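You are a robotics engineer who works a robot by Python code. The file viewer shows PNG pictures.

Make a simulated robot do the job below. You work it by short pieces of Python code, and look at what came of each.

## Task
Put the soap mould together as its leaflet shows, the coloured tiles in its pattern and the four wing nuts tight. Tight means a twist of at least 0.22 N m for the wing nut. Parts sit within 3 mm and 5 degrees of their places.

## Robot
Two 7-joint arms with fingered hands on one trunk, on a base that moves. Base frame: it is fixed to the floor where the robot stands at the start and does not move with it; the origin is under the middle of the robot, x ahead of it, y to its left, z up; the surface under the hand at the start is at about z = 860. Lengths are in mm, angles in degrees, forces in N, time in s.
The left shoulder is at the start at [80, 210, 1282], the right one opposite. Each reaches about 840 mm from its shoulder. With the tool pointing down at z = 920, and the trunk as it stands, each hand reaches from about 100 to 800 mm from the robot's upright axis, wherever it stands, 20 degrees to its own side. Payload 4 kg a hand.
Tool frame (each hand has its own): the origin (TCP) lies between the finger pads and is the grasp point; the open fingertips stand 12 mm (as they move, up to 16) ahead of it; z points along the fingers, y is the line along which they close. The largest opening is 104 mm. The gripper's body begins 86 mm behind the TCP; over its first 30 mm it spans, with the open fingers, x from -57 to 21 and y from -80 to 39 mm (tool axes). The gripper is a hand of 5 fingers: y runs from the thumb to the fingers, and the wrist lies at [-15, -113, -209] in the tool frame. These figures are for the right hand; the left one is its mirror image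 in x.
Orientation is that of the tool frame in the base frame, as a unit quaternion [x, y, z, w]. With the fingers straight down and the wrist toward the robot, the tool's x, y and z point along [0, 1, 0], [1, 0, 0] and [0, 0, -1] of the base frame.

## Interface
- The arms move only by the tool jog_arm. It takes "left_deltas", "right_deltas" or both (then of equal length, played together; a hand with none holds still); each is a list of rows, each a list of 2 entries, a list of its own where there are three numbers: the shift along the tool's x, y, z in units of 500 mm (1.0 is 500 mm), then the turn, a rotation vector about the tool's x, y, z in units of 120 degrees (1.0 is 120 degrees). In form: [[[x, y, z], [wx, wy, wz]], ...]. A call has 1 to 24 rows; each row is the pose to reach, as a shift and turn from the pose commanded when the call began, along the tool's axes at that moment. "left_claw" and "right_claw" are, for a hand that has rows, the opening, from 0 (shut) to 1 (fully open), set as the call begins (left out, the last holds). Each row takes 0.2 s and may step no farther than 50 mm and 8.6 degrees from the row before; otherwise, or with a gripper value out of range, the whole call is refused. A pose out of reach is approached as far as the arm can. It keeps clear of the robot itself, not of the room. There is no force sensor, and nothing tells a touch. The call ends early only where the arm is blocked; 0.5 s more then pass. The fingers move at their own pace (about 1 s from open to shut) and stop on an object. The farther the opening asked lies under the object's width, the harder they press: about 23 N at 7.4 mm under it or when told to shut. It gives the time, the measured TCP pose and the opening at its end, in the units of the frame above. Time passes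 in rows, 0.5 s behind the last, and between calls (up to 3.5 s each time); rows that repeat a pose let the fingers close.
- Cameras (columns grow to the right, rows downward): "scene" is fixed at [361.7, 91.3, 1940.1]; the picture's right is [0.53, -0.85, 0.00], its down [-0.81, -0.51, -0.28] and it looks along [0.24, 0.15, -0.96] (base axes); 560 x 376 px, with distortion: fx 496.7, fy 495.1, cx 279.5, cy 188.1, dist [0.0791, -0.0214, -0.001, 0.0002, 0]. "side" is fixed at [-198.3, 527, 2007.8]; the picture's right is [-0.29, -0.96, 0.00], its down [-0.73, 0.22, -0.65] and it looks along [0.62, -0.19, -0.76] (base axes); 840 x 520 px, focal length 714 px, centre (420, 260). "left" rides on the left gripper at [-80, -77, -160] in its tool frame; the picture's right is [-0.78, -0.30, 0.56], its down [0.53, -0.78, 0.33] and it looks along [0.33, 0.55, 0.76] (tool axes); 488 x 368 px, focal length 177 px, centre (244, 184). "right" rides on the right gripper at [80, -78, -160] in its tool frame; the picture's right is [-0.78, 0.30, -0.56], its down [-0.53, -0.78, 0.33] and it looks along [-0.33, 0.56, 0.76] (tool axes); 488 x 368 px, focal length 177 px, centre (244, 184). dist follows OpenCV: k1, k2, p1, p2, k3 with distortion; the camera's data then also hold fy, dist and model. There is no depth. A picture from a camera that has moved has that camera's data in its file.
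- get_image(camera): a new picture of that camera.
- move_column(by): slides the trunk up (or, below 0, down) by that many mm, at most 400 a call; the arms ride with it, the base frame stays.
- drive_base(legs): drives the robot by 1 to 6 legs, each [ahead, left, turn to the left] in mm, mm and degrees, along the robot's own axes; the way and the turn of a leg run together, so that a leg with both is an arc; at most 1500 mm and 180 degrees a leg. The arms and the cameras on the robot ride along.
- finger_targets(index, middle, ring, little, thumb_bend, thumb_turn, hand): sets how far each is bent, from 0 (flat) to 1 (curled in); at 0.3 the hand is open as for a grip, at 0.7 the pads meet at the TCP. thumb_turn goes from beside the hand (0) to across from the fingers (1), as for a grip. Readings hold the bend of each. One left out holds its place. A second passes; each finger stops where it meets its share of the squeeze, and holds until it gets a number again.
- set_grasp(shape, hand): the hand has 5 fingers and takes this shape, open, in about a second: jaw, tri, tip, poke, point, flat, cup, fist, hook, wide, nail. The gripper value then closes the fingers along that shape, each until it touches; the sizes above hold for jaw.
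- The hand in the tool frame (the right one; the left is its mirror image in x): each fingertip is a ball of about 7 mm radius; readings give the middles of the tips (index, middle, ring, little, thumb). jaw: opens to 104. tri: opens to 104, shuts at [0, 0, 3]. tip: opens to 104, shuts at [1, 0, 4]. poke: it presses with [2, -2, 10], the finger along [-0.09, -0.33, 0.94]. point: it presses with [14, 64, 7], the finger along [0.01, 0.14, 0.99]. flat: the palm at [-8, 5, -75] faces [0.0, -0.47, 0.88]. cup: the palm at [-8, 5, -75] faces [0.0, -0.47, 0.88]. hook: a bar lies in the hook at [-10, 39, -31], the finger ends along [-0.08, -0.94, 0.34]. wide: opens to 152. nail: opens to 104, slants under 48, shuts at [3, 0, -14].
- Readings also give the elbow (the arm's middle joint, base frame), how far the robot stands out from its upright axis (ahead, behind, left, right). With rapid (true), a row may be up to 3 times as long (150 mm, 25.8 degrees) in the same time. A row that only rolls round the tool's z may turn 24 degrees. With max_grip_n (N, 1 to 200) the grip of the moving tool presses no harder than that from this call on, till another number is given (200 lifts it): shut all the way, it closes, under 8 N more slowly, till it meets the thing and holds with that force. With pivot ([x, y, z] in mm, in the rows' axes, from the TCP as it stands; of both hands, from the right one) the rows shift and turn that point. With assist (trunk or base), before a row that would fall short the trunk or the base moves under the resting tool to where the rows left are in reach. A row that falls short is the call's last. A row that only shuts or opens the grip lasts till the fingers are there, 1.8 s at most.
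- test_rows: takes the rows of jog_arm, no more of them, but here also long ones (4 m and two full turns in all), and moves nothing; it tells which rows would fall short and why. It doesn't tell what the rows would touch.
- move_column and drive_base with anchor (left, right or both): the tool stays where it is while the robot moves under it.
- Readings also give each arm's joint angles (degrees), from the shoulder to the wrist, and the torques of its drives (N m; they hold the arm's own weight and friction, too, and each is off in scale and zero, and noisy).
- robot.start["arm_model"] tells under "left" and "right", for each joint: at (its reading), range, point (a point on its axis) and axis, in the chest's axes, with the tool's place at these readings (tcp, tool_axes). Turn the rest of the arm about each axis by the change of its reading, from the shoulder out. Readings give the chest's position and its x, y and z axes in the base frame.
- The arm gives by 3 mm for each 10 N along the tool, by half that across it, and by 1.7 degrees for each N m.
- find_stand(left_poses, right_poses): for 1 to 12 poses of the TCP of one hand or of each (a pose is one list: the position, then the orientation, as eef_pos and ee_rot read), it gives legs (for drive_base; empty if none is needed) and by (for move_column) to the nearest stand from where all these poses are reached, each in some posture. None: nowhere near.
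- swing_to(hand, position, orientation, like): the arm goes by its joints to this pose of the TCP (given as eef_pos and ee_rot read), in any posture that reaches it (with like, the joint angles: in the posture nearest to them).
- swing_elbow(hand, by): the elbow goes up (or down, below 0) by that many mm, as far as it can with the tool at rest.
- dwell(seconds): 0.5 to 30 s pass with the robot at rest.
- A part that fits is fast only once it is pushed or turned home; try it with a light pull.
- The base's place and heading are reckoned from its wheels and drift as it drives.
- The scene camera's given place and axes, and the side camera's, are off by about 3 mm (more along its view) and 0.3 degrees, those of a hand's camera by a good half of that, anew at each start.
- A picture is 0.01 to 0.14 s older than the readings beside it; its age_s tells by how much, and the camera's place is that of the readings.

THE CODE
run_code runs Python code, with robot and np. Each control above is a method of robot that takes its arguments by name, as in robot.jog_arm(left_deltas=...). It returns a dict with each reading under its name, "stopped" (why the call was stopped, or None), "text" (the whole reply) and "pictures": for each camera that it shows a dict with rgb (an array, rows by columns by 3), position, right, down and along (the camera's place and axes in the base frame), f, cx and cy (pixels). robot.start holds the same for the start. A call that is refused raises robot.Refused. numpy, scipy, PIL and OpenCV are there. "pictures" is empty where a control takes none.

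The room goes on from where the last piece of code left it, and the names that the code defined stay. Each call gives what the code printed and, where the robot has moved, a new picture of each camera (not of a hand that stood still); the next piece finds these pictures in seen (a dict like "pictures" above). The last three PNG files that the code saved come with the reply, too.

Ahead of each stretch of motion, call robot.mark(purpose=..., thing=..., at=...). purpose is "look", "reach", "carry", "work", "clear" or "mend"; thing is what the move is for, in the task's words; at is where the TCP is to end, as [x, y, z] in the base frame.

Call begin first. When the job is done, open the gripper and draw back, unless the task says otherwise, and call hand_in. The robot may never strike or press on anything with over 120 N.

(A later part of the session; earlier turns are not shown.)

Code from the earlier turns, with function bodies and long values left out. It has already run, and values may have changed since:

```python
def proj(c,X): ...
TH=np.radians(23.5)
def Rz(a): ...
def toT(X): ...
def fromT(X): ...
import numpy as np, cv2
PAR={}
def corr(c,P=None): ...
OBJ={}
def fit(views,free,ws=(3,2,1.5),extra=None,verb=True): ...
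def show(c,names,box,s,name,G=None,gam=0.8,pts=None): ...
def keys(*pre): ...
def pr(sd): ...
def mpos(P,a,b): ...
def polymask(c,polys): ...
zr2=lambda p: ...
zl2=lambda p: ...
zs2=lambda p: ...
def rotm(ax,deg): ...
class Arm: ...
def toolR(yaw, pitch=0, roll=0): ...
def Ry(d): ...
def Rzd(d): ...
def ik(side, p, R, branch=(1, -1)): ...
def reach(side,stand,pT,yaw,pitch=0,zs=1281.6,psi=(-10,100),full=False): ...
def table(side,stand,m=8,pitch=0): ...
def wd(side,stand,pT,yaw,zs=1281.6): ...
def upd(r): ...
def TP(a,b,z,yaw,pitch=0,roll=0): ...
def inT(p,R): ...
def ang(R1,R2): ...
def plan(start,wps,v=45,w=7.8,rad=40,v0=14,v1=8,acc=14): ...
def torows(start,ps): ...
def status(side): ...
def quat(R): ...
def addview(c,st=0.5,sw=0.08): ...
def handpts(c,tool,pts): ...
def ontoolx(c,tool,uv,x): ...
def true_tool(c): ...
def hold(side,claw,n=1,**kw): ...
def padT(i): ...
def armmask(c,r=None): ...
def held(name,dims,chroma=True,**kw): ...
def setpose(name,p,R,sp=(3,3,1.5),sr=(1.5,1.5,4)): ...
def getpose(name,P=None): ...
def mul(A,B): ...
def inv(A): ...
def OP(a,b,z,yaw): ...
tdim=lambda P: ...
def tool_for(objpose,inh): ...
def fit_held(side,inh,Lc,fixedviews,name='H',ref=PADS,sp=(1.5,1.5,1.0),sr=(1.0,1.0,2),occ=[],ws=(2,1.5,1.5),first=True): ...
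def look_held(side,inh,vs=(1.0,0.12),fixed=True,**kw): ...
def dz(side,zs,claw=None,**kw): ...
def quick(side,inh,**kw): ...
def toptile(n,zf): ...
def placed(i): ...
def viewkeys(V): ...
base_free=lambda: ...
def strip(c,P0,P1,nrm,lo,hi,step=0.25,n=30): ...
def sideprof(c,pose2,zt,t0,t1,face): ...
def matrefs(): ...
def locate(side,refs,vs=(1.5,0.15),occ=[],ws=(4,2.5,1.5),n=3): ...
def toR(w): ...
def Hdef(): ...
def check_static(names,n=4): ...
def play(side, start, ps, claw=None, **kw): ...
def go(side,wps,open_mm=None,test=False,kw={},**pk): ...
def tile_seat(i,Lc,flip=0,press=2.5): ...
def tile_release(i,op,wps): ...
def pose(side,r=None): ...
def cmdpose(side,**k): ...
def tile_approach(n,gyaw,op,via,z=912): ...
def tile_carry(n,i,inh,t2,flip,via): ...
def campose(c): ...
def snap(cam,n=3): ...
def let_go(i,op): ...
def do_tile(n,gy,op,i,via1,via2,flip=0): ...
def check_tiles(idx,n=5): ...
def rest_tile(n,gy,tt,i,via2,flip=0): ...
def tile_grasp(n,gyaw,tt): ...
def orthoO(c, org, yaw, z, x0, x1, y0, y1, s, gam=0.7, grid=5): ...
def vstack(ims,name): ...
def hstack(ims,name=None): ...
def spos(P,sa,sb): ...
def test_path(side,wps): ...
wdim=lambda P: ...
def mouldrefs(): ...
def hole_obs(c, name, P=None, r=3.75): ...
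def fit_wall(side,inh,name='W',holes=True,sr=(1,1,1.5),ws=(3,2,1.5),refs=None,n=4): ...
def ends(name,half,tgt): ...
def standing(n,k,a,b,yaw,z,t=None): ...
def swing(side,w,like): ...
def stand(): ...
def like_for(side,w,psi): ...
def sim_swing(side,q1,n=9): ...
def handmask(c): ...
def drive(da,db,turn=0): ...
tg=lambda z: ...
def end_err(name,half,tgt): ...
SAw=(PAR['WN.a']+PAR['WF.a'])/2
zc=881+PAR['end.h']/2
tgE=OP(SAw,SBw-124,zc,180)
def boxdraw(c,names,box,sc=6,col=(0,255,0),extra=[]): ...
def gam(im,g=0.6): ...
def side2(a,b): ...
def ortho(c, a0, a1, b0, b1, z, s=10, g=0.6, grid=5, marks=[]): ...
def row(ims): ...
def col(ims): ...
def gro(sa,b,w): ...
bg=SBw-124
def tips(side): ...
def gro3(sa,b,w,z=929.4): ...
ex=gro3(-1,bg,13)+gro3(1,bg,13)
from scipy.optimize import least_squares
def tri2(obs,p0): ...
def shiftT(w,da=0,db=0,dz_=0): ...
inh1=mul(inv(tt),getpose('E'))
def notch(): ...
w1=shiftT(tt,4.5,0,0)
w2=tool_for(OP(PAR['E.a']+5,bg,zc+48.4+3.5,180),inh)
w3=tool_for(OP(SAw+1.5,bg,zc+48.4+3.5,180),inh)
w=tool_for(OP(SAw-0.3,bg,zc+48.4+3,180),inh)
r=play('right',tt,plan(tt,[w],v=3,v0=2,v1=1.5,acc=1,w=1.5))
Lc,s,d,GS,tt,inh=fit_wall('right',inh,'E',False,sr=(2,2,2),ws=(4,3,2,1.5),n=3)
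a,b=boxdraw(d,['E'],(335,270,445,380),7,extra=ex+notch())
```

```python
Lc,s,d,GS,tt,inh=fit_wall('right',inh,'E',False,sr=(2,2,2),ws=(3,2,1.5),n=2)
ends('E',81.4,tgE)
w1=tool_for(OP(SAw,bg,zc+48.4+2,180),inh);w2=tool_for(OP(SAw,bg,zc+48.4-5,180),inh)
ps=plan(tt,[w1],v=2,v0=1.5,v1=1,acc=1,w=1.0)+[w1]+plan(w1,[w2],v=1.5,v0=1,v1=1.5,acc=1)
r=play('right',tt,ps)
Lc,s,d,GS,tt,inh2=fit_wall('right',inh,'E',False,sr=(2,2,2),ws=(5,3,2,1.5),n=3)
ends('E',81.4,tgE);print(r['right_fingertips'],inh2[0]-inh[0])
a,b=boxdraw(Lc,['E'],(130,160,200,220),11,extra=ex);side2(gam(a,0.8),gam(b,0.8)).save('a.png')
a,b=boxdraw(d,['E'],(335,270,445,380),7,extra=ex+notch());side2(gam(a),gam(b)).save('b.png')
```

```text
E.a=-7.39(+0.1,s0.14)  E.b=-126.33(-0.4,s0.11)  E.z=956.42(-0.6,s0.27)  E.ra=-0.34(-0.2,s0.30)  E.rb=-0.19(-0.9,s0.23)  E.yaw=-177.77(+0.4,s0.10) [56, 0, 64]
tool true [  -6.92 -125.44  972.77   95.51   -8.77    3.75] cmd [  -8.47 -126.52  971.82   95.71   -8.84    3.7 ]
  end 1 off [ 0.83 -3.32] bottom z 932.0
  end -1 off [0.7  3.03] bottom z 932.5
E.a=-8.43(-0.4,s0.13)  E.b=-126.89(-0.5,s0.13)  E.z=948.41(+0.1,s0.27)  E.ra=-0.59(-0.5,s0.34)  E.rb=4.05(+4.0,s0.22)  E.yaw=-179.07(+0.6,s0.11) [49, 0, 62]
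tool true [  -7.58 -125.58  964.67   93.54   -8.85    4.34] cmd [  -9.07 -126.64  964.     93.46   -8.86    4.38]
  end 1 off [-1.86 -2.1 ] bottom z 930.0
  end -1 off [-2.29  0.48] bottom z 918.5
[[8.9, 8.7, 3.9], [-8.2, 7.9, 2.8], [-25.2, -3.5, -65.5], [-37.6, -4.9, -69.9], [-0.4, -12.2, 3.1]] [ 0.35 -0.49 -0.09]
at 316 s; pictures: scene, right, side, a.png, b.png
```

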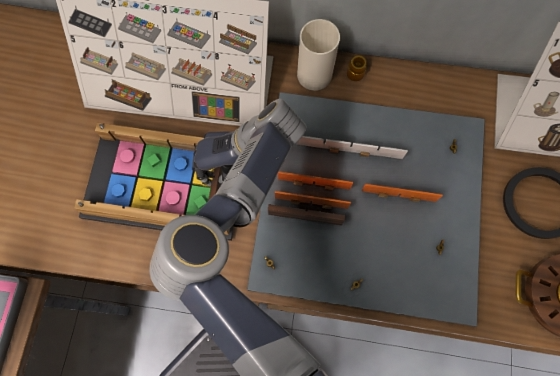

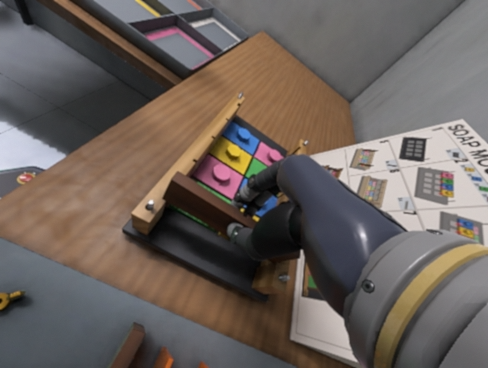

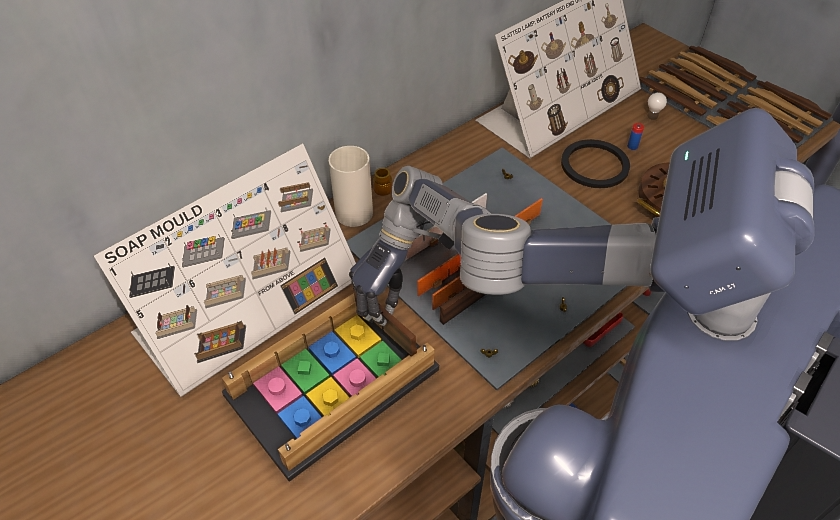

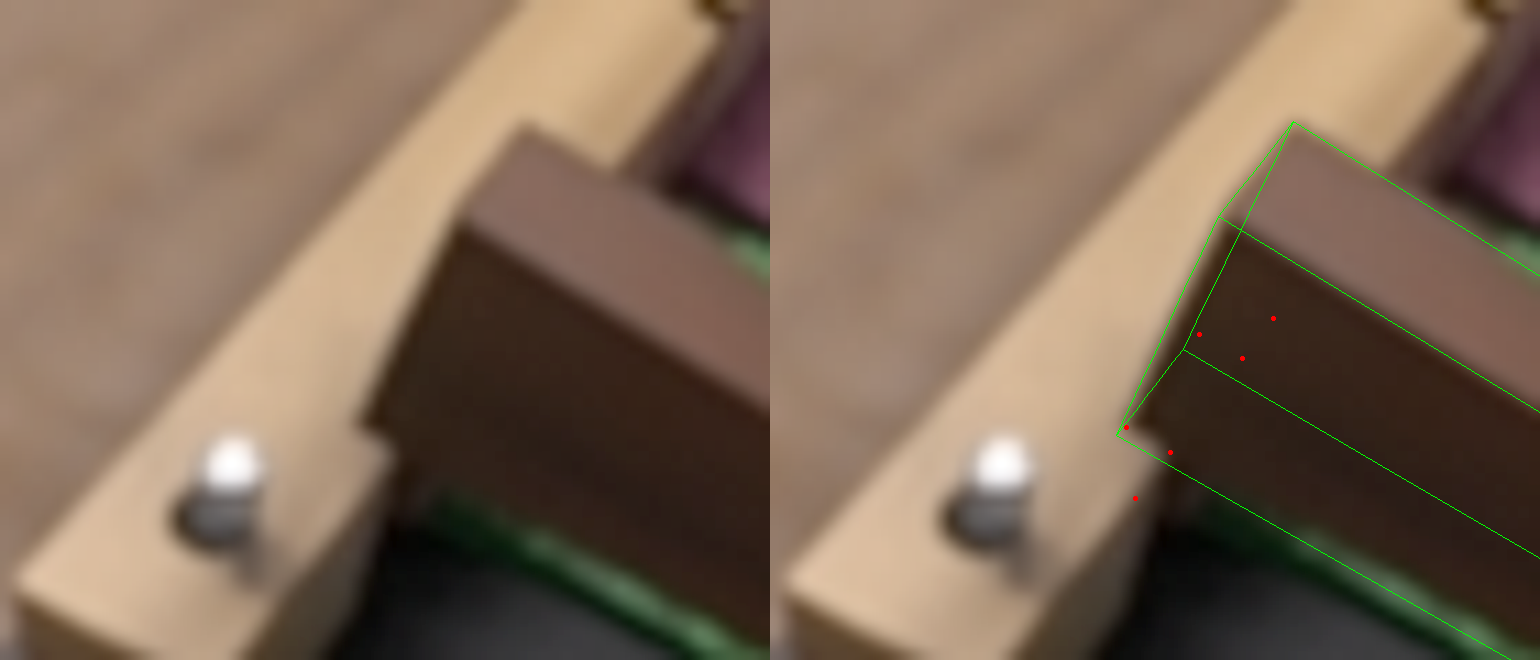

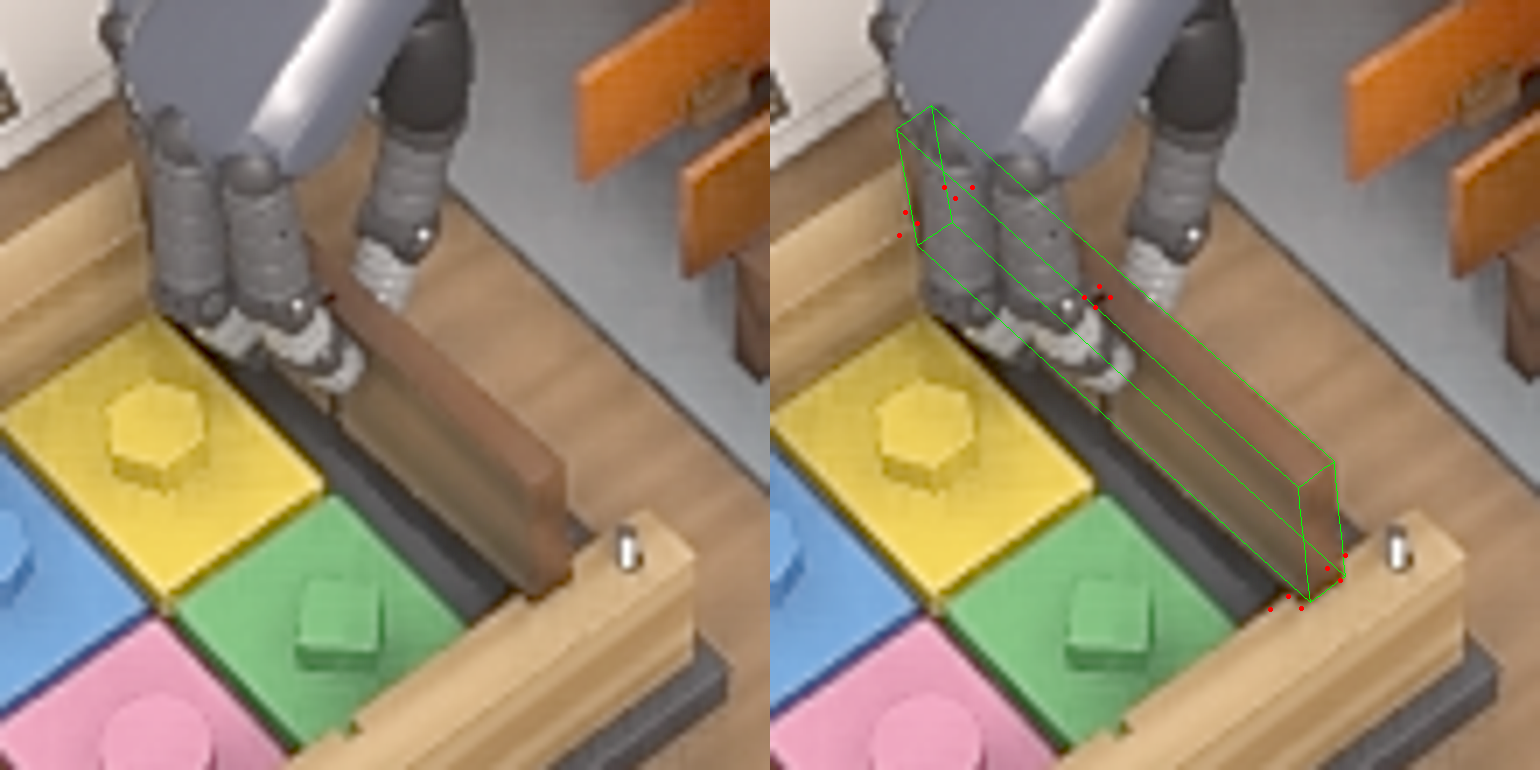

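```python
def pose_ends(pn,pf,h,roll=0.,flip=False):
    # object pose from the middles of its two lower end edges (T frame): pn at +x of the object, pf at -x
    pn=np.array(pn,float);pf=np.array(pf,float);x=(pn-pf)/np.linalg.norm(pn-pf);y=np.cross([0,0,1],x);y/=np.linalg.norm(y);z=np.cross(x,y)
    R=np.c_[x,y,z];return (fromT((pn+pf)/2+z*h/2),Rz(TH)@R)
Lc,s,d,GS,tt,inh=fit_wall('right',inh2,'E',False,sr=(2,2,2),ws=(3,2,1.5),n=2)
e=end_err('E',81.4,tgE);print(e)
h=PAR['end.h']
w1=tool_for(pose_ends([SAw-81.4-0.4,bg+1.8,e[0,2]-1.5],[SAw+81.4-0.8,bg+e[1,1],e[1,2]],h),inh)
w2=tool_for(pose_ends([SAw-81.4,bg+0.6,e[1,2]+1],[SAw+81.4,bg+e[1,1],e[1,2]],h),inh)
print(inT(*tt),inT(*w1),inT(*w2))
ps=plan(tt,[w1],v=0.7,v0=0.7,v1=0.7,acc=1,w=0.4)+plan(w1,[w2],v=1.5,v0=1,v1=1.5,acc=1,w=1)
r=play('right',tt,ps)
Lc,s,d,GS,tt,inh2=fit_wall('right',inh,'E',False,sr=(2,2,2),ws=(5,3,2,1.5),n=3)
ends('E',81.4,tgE);print(r['right_fingertips'],inh2[0]-inh[0])
a,b=boxdraw(Lc,['E'],(130,160,200,220),11,extra=ex);side2(gam(a,0.8),gam(b,0.8)).save('a.png')
a,b=boxdraw(d,['E'],(335,270,445,380),7,extra=ex+notch());side2(gam(a),gam(b)).save('b.png')
```

```text
E.a=-8.54(-0.2,s0.13)  E.b=-126.89(-0.0,s0.13)  E.z=948.37(-0.2,s0.27)  E.ra=-0.73(-0.1,s0.34)  E.rb=4.20(+0.1,s0.23)  E.yaw=-179.12(-0.1,s0.11) [50, 0, 61]
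tool true [  -7.59 -125.56  964.74   93.54   -8.84    4.33] cmd [  -9.07 -126.64  964.     93.46   -8.86    4.38]
[[ -2.01  -2.08 930.22]
 [ -2.47   0.34 918.28]]
[  -7.59 -125.56  964.74   93.54   -8.84    4.33] [  -6.28 -124.15  964.03   92.18   -8.2     5.2 ] [  -8.05 -124.73  959.38   92.92   -4.95    5.13]
E.a=-9.51(-0.3,s0.15)  E.b=-127.43(-0.9,s0.15)  E.z=944.07(+2.1,s0.34)  E.ra=2.41(+2.5,s0.52)  E.rb=1.81(+1.3,s0.31)  E.yaw=180.12(+0.3,s0.13) [27, 0, 48]
tool true [  -9.26 -125.34  958.38   92.81   -5.16    5.05] cmd [  -9.54 -125.81  958.64   92.84   -4.97    5.18]
  end 1 off [-2.17 -0.3 ] bottom z 922.5
  end -1 off [-2.25  0.14] bottom z 917.4
[[7.5, 9.6, 4.4], [-8.2, 7.9, 2.8], [-25.2, -3.5, -65.5], [-37.6, -4.9, -69.9], [1.0, -13.3, 2.8]] [ 0.55 -0.72 -2.15]
at 324 s; pictures: scene, right, side, a.png, b.png
```

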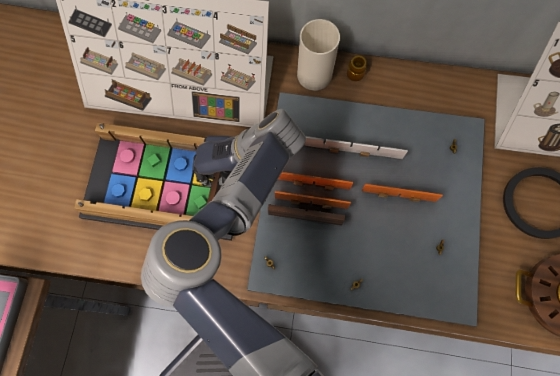

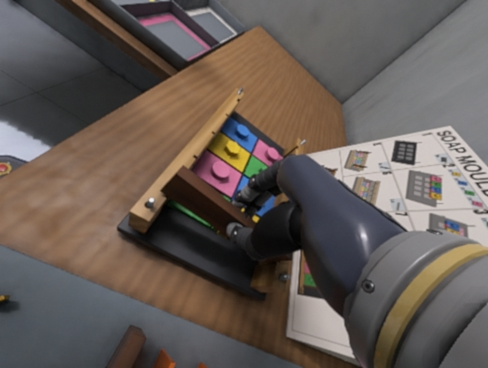

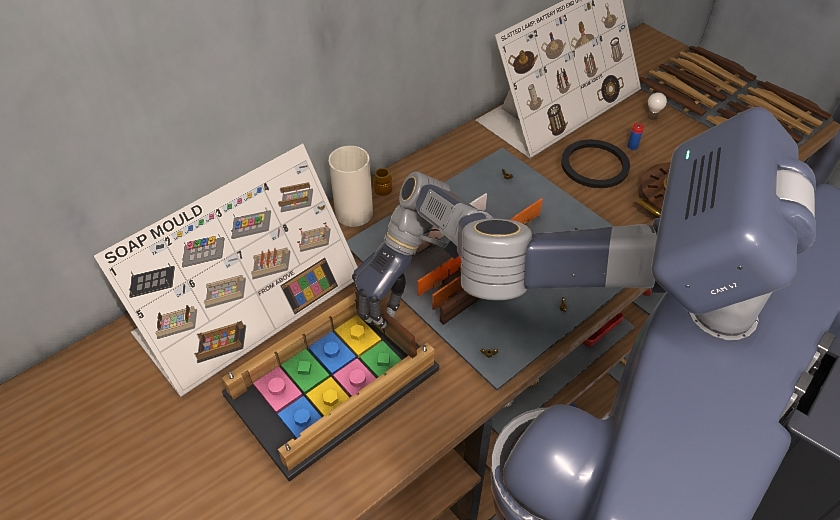

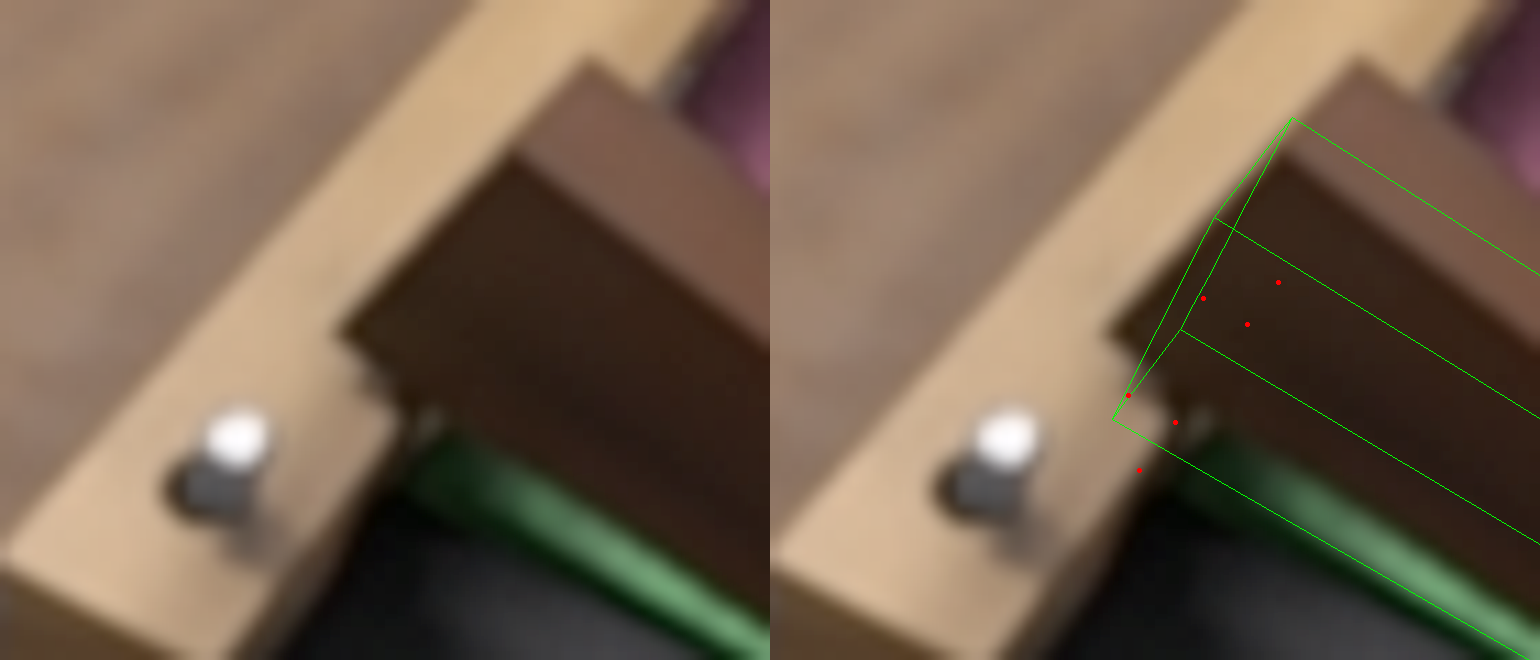

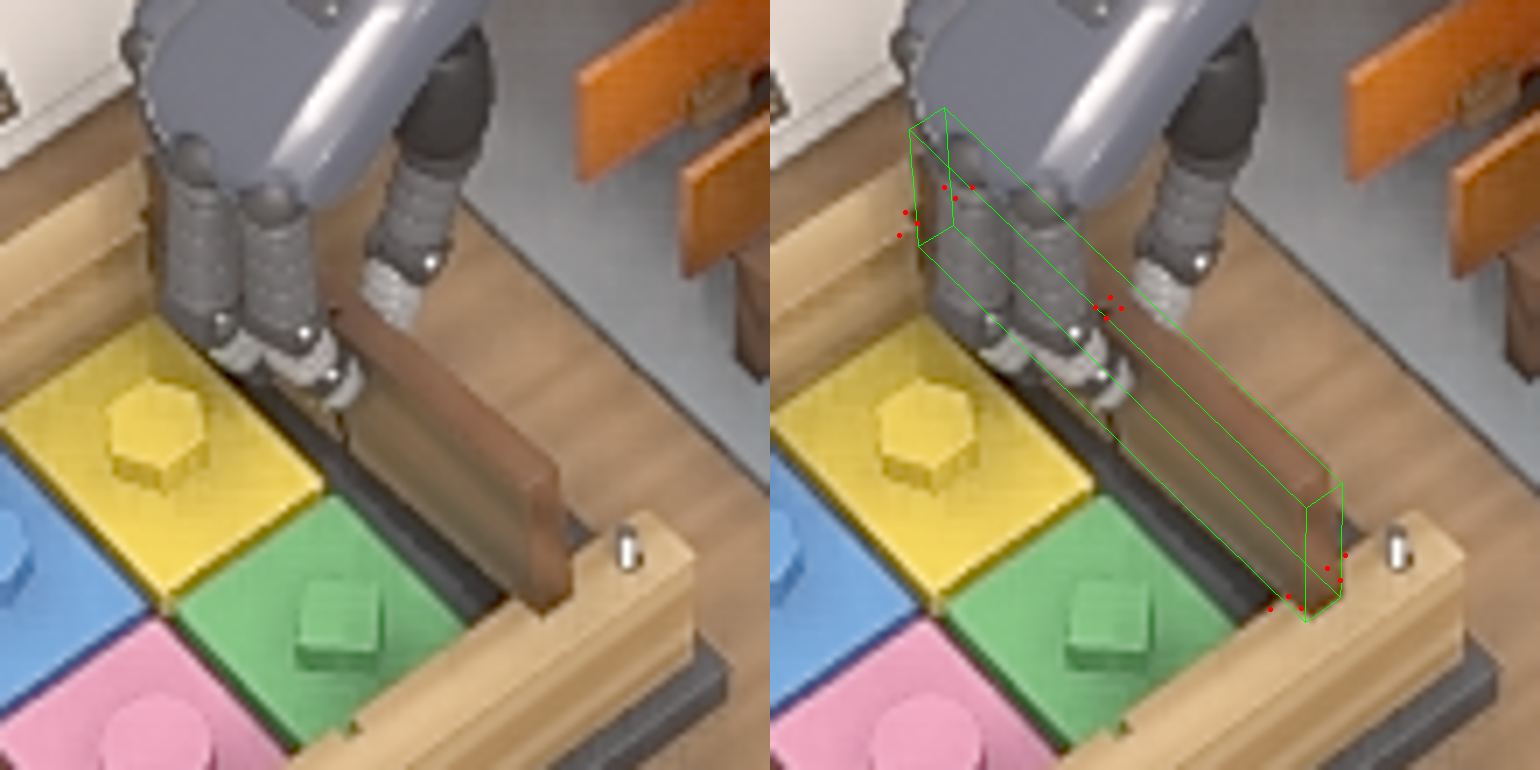

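```python
def fit_pts(name,obs):
    ks=keys(name+'.');x0=np.array([PAR[k] for k in ks])
    def f(x):
        P=dict(PAR);P.update(zip(ks,x));p,R=getpose(name,P)
        return np.concatenate([proj(corr(c,P),p+R@np.array(l,float))[0]-np.array(u) for c,l,u in obs]+[(x-x0)/30])
    o=least_squares(f,x0);PAR.update(zip(ks,o.x));print({k:round(PAR[k],2) for k in ks},np.round(o.fun[:-6],1))
def zp(box,sc,x,y): return (box[0]+x/sc-.5,box[1]+y/sc-.5)
B1=(130,160);B2=(335,270)
fit_pts('E',[(Lc,(81.4,6,24.2),zp(B1,11,512,152)),(Lc,(81.4,-6,24.2),zp(B1,11,590,57)),(Lc,(81.4,6,-24.2),zp(B1,11,335,332)),
 (d,(81.4,-6,24.2),zp(B2,7,528,487)),(d,(81.4,6,24.2),zp(B2,7,558,465)),(d,(81.4,-6,-24.2),zp(B2,7,543,613)),(d,(81.4,6,-24.2),zp(B2,7,572,592)),(d,(0,-3.5,24.2),zp(B2,7,335,313))])
inh=mul(inv(true_tool(Lc)),getpose('E'))
Lc,s,d,GS,tt,inh=fit_wall('right',inh,'E',False,sr=(2,2,2),ws=(3,2,1.5),n=3)
ends('E',81.4,tgE);print(np.round(toT(OBJ['E']['f'](PAR)),1))
a,b=boxdraw(Lc,['E'],(130,140,290,290),5,extra=ex);side2(gam(a),gam(b)).save('a.png')
a,b=boxdraw(d,['E'],(335,270,445,380),7,extra=ex+notch());side2(gam(a),gam(b)).save('b.png')
```

```text
{'E.a': np.float64(-11.74), 'E.b': np.float64(-126.31), 'E.z': np.float64(942.98), 'E.ra': np.float64(2.45), 'E.rb': np.float64(9.55), 'E.yaw': np.float64(179.02)} [-0.3  0.1  0.  -0.3 -0.3  0.2 -0.8 -0.1  0.3 -0.5 -0.7  0.6  0.4  0.1 -0.3 -0.3]
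E.a=-11.39(+0.4,s0.12)  E.b=-125.52(+0.6,s0.15)  E.z=945.55(+1.6,s0.32)  E.ra=1.93(-0.4,s0.32)  E.rb=8.46(-1.0,s0.20)  E.yaw=180.77(+1.7,s0.13) [63, 0, 70]
tool true [  -9.36 -125.21  959.19   92.84   -5.04    5.02] cmd [  -9.54 -125.81  958.64   92.84   -4.97    5.18]
  end 1 off [-5.99  0.32] bottom z 933.6
  end -1 off [-7.77  2.92] bottom z 909.7
[[ -95.4 -131.9  933.4]
 [  65.6 -129.3  909.5]
 [  65.5 -117.5  909.9]
 [ -95.5 -120.1  933.8]
 [ -88.3 -133.6  981.2]
 [  72.7 -131.   957.3]
 [  72.6 -119.1  957.7]
 [ -88.4 -121.7  981.6]]
at 327 s; pictures: a.png, b.png
```

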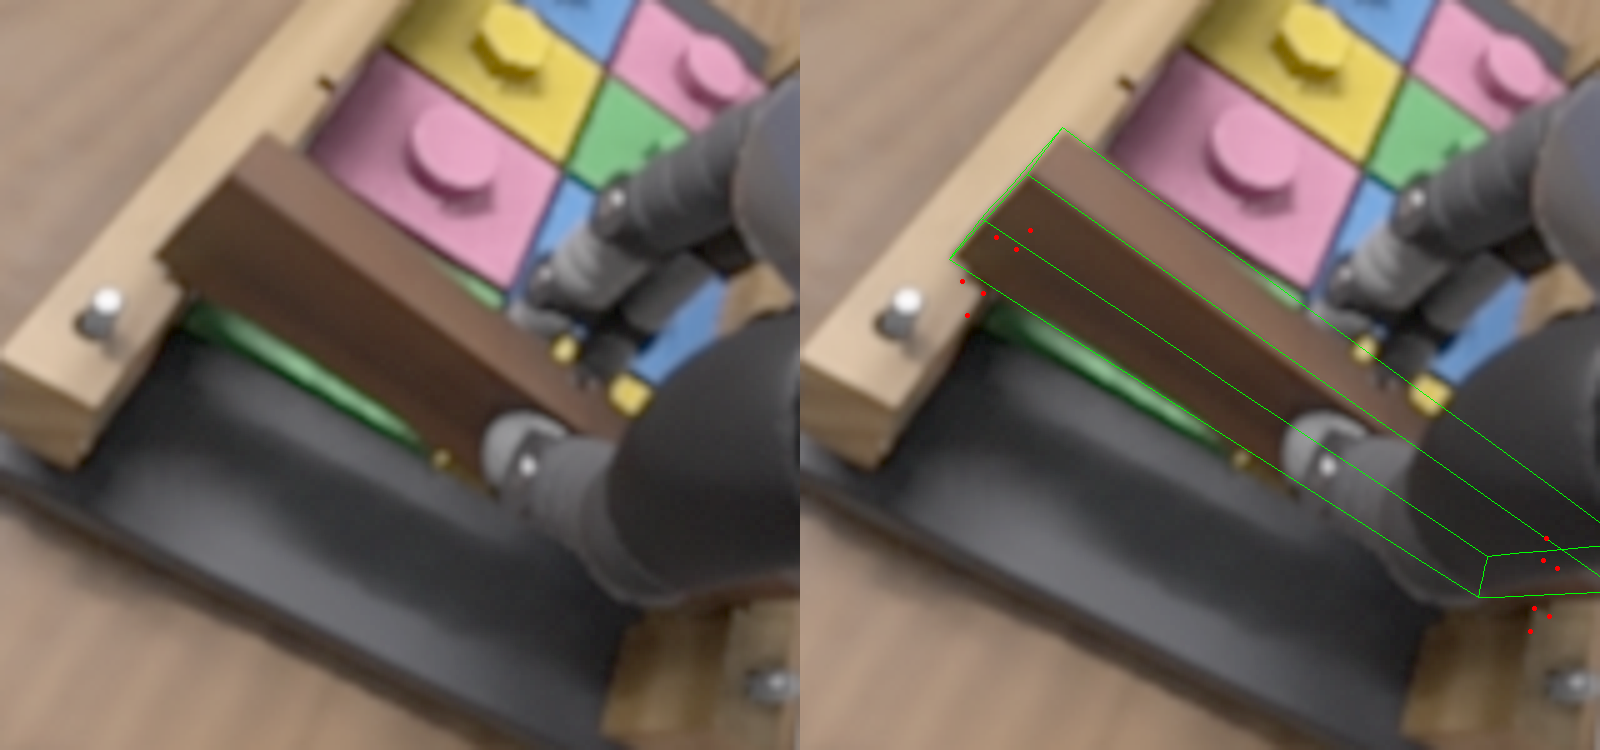

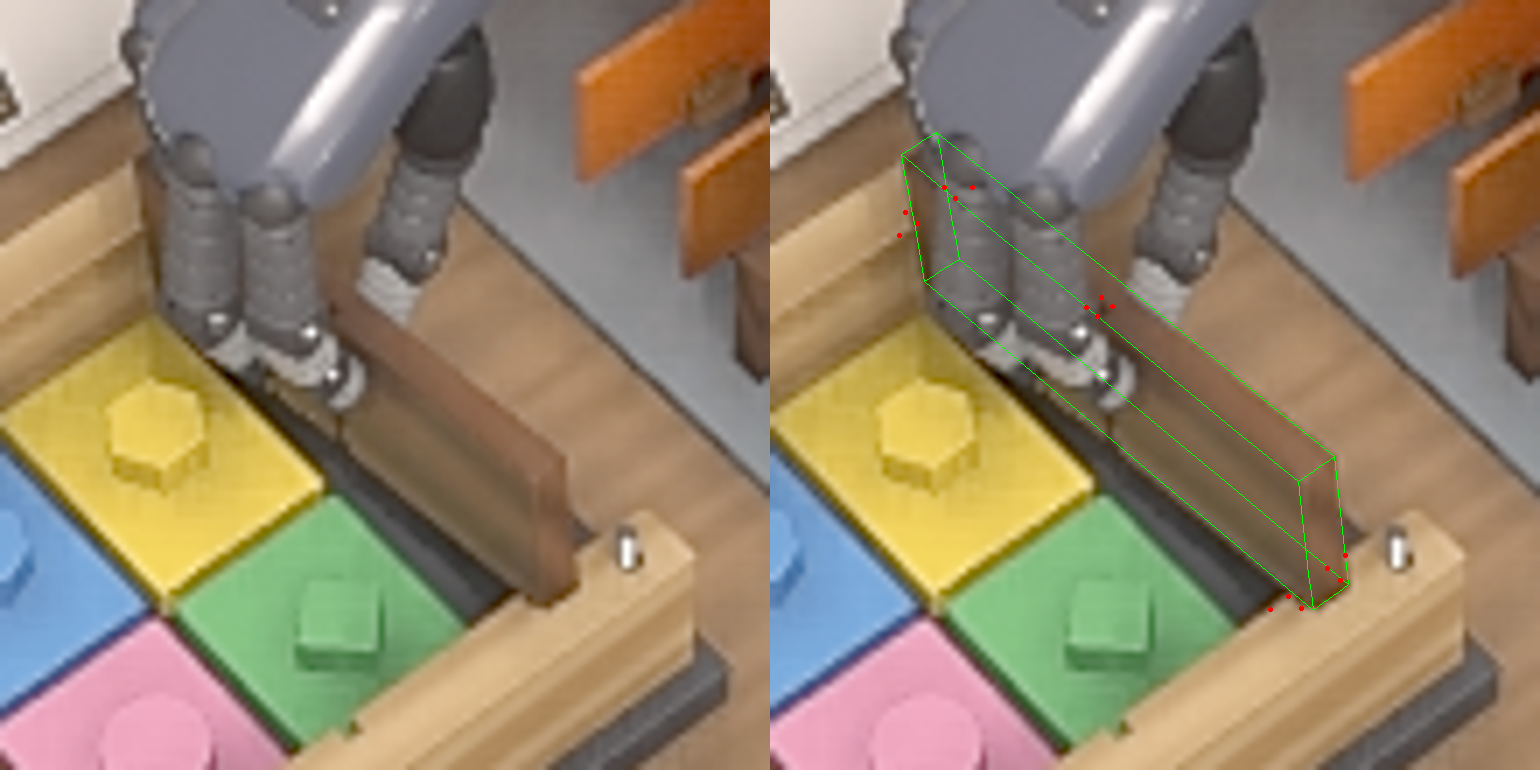

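```python
robot.mark(purpose='mend',thing='end wall',at=[float(x) for x in tool_for(OP(SAw,bg,zc+52,180),inh)[0]])
Lc,s,d,GS,tt,inh=fit_wall('right',inh,'E',False,sr=(2,2,2),ws=(4,3,2,1.5),n=2)
e=end_err('E',81.4,tgE);print(e)
w1=tool_for(OP(SAw+e[1,0]-0.5,bg,zc+48.4+5,180),inh);w2=tool_for(OP(SAw,bg,zc+48.4+4,180),inh)
print(inT(*w1),inT(*w2))
r=play('right',tt,plan(tt,[w1,w2],v=4,v0=2,v1=1.5,acc=1,w=2,rad=1))
Lc,s,d,GS,tt,inh=fit_wall('right',inh,'E',False,sr=(2,2,2),ws=(6,4,3,2,1.5),n=2)
ends('E',81.4,tgE);print(r['right_fingertips'])
a,b=boxdraw(Lc,['E'],(130,140,290,290),5,extra=ex);side2(gam(a),gam(b)).save('a.png')
a,b=boxdraw(d,['E'],(335,270,445,380),7,extra=ex+notch());side2(gam(a),gam(b)).save('b.png')
```

```text
E.a=-11.07(+0.2,s0.12)  E.b=-125.78(-0.3,s0.14)  E.z=944.64(-1.0,s0.31)  E.ra=2.62(+0.7,s0.32)  E.rb=7.95(-0.6,s0.20)  E.yaw=-179.02(+0.2,s0.13) [60, 0, 66]
tool true [  -9.32 -125.2   959.17   92.83   -5.07    5.  ] cmd [  -9.54 -125.81  958.64   92.84   -4.97    5.18]
[[ -5.56   0.01 931.9 ]
 [ -7.14   3.31 909.51]]
[ -15.96 -125.09  973.19   92.36    2.89    2.34] [  -8.32 -125.09  972.19   92.36    2.89    2.34]
E.a=-6.97(+0.6,s0.13)  E.b=-126.02(+0.1,s0.15)  E.z=957.54(-0.8,s0.38)  E.ra=0.24(+0.3,s0.30)  E.rb=-1.44(-1.6,s0.29)  E.yaw=-179.68(+0.2,s0.14) [56, 0, 61]
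tool true [  -7.74 -124.88  972.8    92.45    2.72    2.29] cmd [  -8.54 -125.7   971.65   92.36    3.      2.52]
  end 1 off [ 1.74 -0.03] bottom z 931.3
  end -1 off [1.68 0.86] bottom z 935.4
[[9.7, 8.8, 3.3], [-10.1, 8.7, 3.4], [-25.2, -3.5, -65.5], [-37.6, -4.9, -69.9], [0.8, -13.8, 2.8]]
at 332 s; pictures: scene, right, side, a.png, b.png
```

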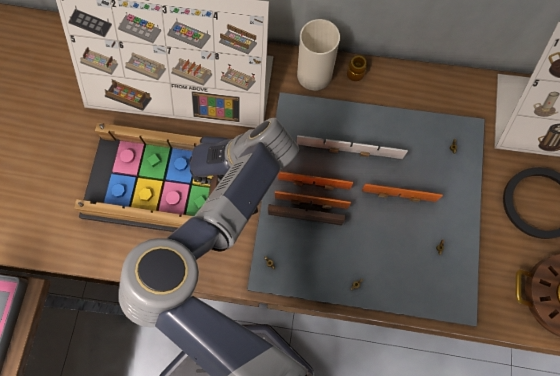

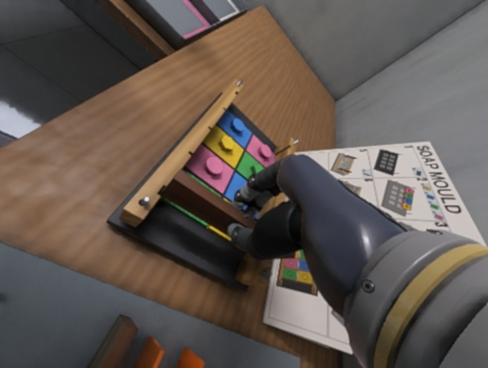

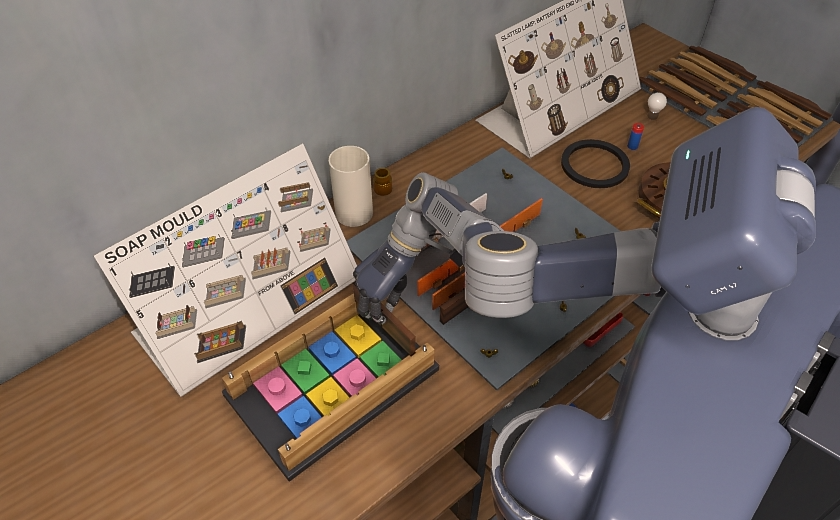

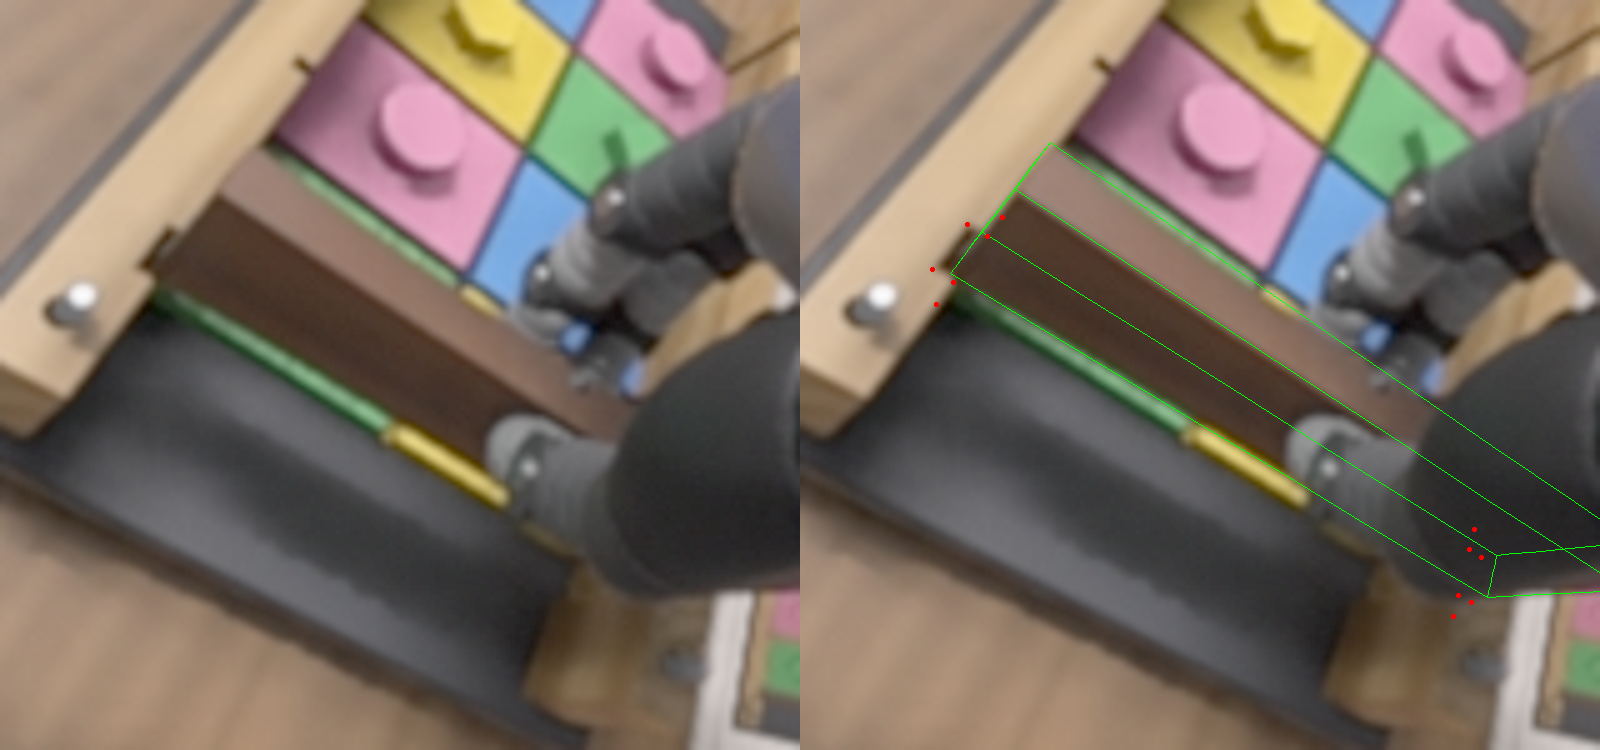

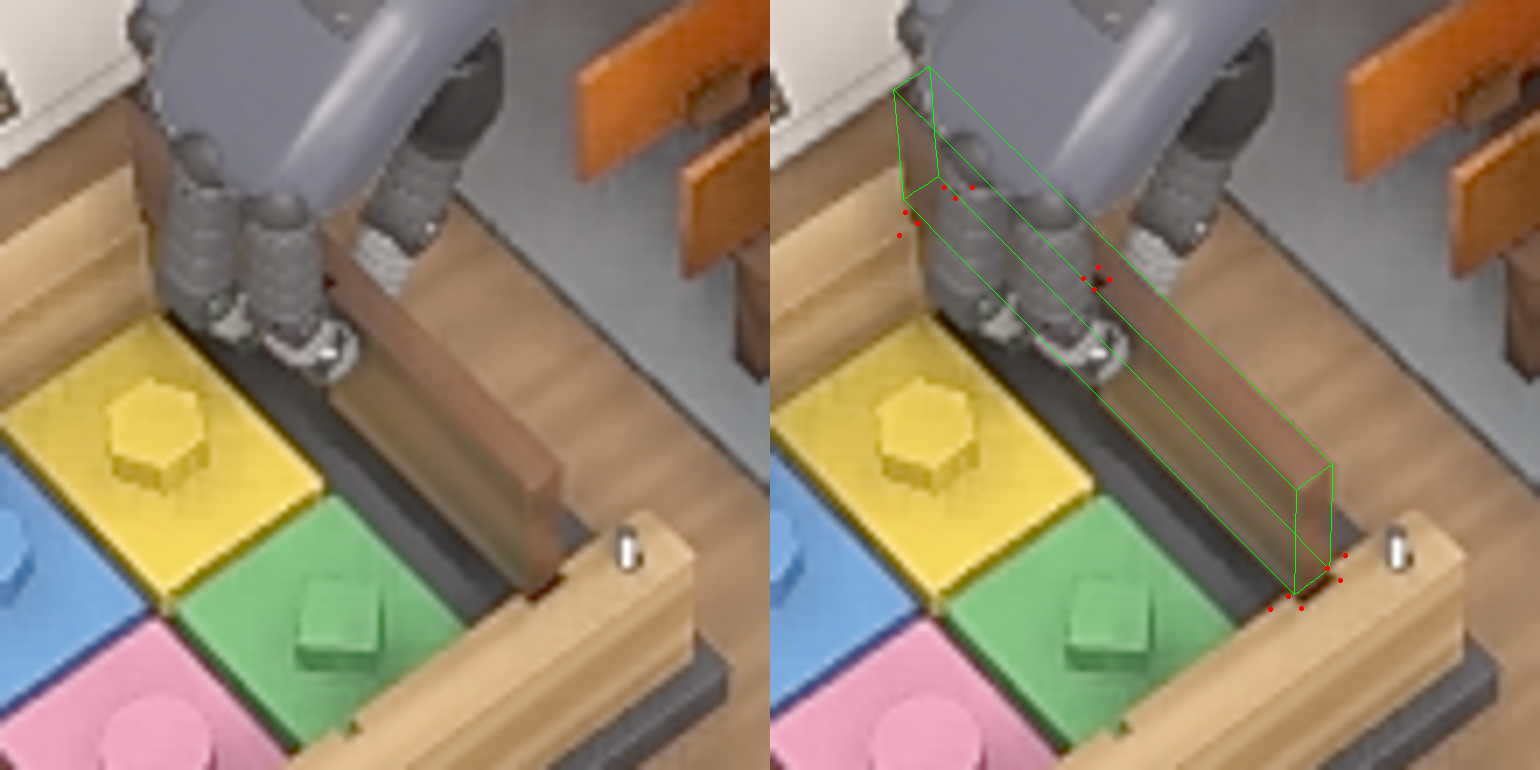

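```python
robot.mark(purpose='carry',thing='end wall',at=[float(x) for x in tool_for(OP(SAw,bg,zc,180),inh)[0]])
Lc,s,d,GS,tt,inh=fit_wall('right',inh,'E',False,sr=(2,2,2),ws=(4,3,2,1.5),n=1)
print(end_err('E',81.4,tgE))
w1=tool_for(OP(SAw,bg+0.1,zc+48.4+2,180),inh);w2=tool_for(OP(SAw,bg+0.1,zc+48.4-4,180),inh)
ps=plan(tt,[w1],v=2,v0=1.5,v1=1,acc=1,w=1.0)+plan(w1,[w2],v=1.5,v0=1,v1=1.5,acc=1)
r=play('right',tt,ps)
Lc,s,d,GS,tt,inh2=fit_wall('right',inh,'E',False,sr=(2,2,2),ws=(6,4,3,2,1.5),n=1)
e=end_err('E',81.4,tgE);print(e,r['right_fingertips'])
a,b=boxdraw(Lc,['E'],(130,140,290,290),5,extra=ex);side2(gam(a),gam(b)).save('a.png')
a,b=boxdraw(d,['E'],(335,270,445,380),7,extra=ex+notch());side2(gam(a),gam(b)).save('b.png')
if e[:,2].max()<927.6 and np.abs(e[:,1]).max()<1.2 and np.abs(e[:,0]).max()<2:
    w=tool_for(OP(SAw,bg,zc+48.4-14,180),inh2);r=play('right',tt,plan(tt,[w],v=3,v0=2,v1=2,acc=1,w=1))
    Lc,s,d,GS,tt,inh2=fit_wall('right',inh2,'E',False,sr=(2,2,2),ws=(6,4,3,2,1.5),n=1)
    e=end_err('E',81.4,tgE);print(e)
    a,b=boxdraw(d,['E'],(335,270,445,380),7,extra=ex+notch());side2(gam(a),gam(b)).save('c.png')
```

```text
E.a=-7.05(+0.0,s0.13)  E.b=-126.06(-0.1,s0.14)  E.z=957.68(+0.1,s0.39)  E.ra=0.27(+0.0,s0.30)  E.rb=-1.56(-0.2,s0.28)  E.yaw=-179.62(+0.1,s0.13) [56, 0, 54]
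tool true [  -7.85 -124.9   972.66   92.45    2.7     2.35] cmd [  -8.54 -125.7   971.65   92.36    3.      2.52]
[[  1.71  -0.14 931.27]
 [  1.65   0.92 935.72]]
E.a=-8.22(-0.5,s0.20)  E.b=-126.19(-0.1,s0.15)  E.z=946.00(-3.4,s0.48)  E.ra=-0.98(-0.9,s0.36)  E.rb=-2.07(-1.4,s0.44)  E.yaw=180.03(+0.1,s0.15) [41, 0, 52]
tool true [  -8.27 -124.81  964.38   91.96    1.79    2.02] cmd [  -9.14 -125.8   963.57   91.93    1.45    2.25]
[[  0.78  -0.34 918.89]
 [  0.67  -0.2  924.77]] [[9.7, 8.8, 3.3], [-10.1, 8.7, 3.4], [-25.2, -3.5, -65.5], [-37.6, -4.9, -69.9], [0.8, -13.8, 2.8]]
E.a=-9.04(+0.8,s0.17)  E.b=-126.06(-0.4,s0.16)  E.z=940.63(-0.2,s0.46)  E.ra=-0.15(-0.3,s0.34)  E.rb=-4.67(-5.2,s0.47)  E.yaw=-179.84(+0.1,s0.17) [40, 0, 50]
tool true [  -9.05 -124.67  959.23   91.82   -0.84    3.13] cmd [  -8.33 -126.26  957.17   91.8    -0.61    3.23]
[[  1.27  -0.03 909.89]
 [  0.73   0.45 923.14]]
at 340 s; pictures: scene, right, side, a.png, b.png, c.png
```

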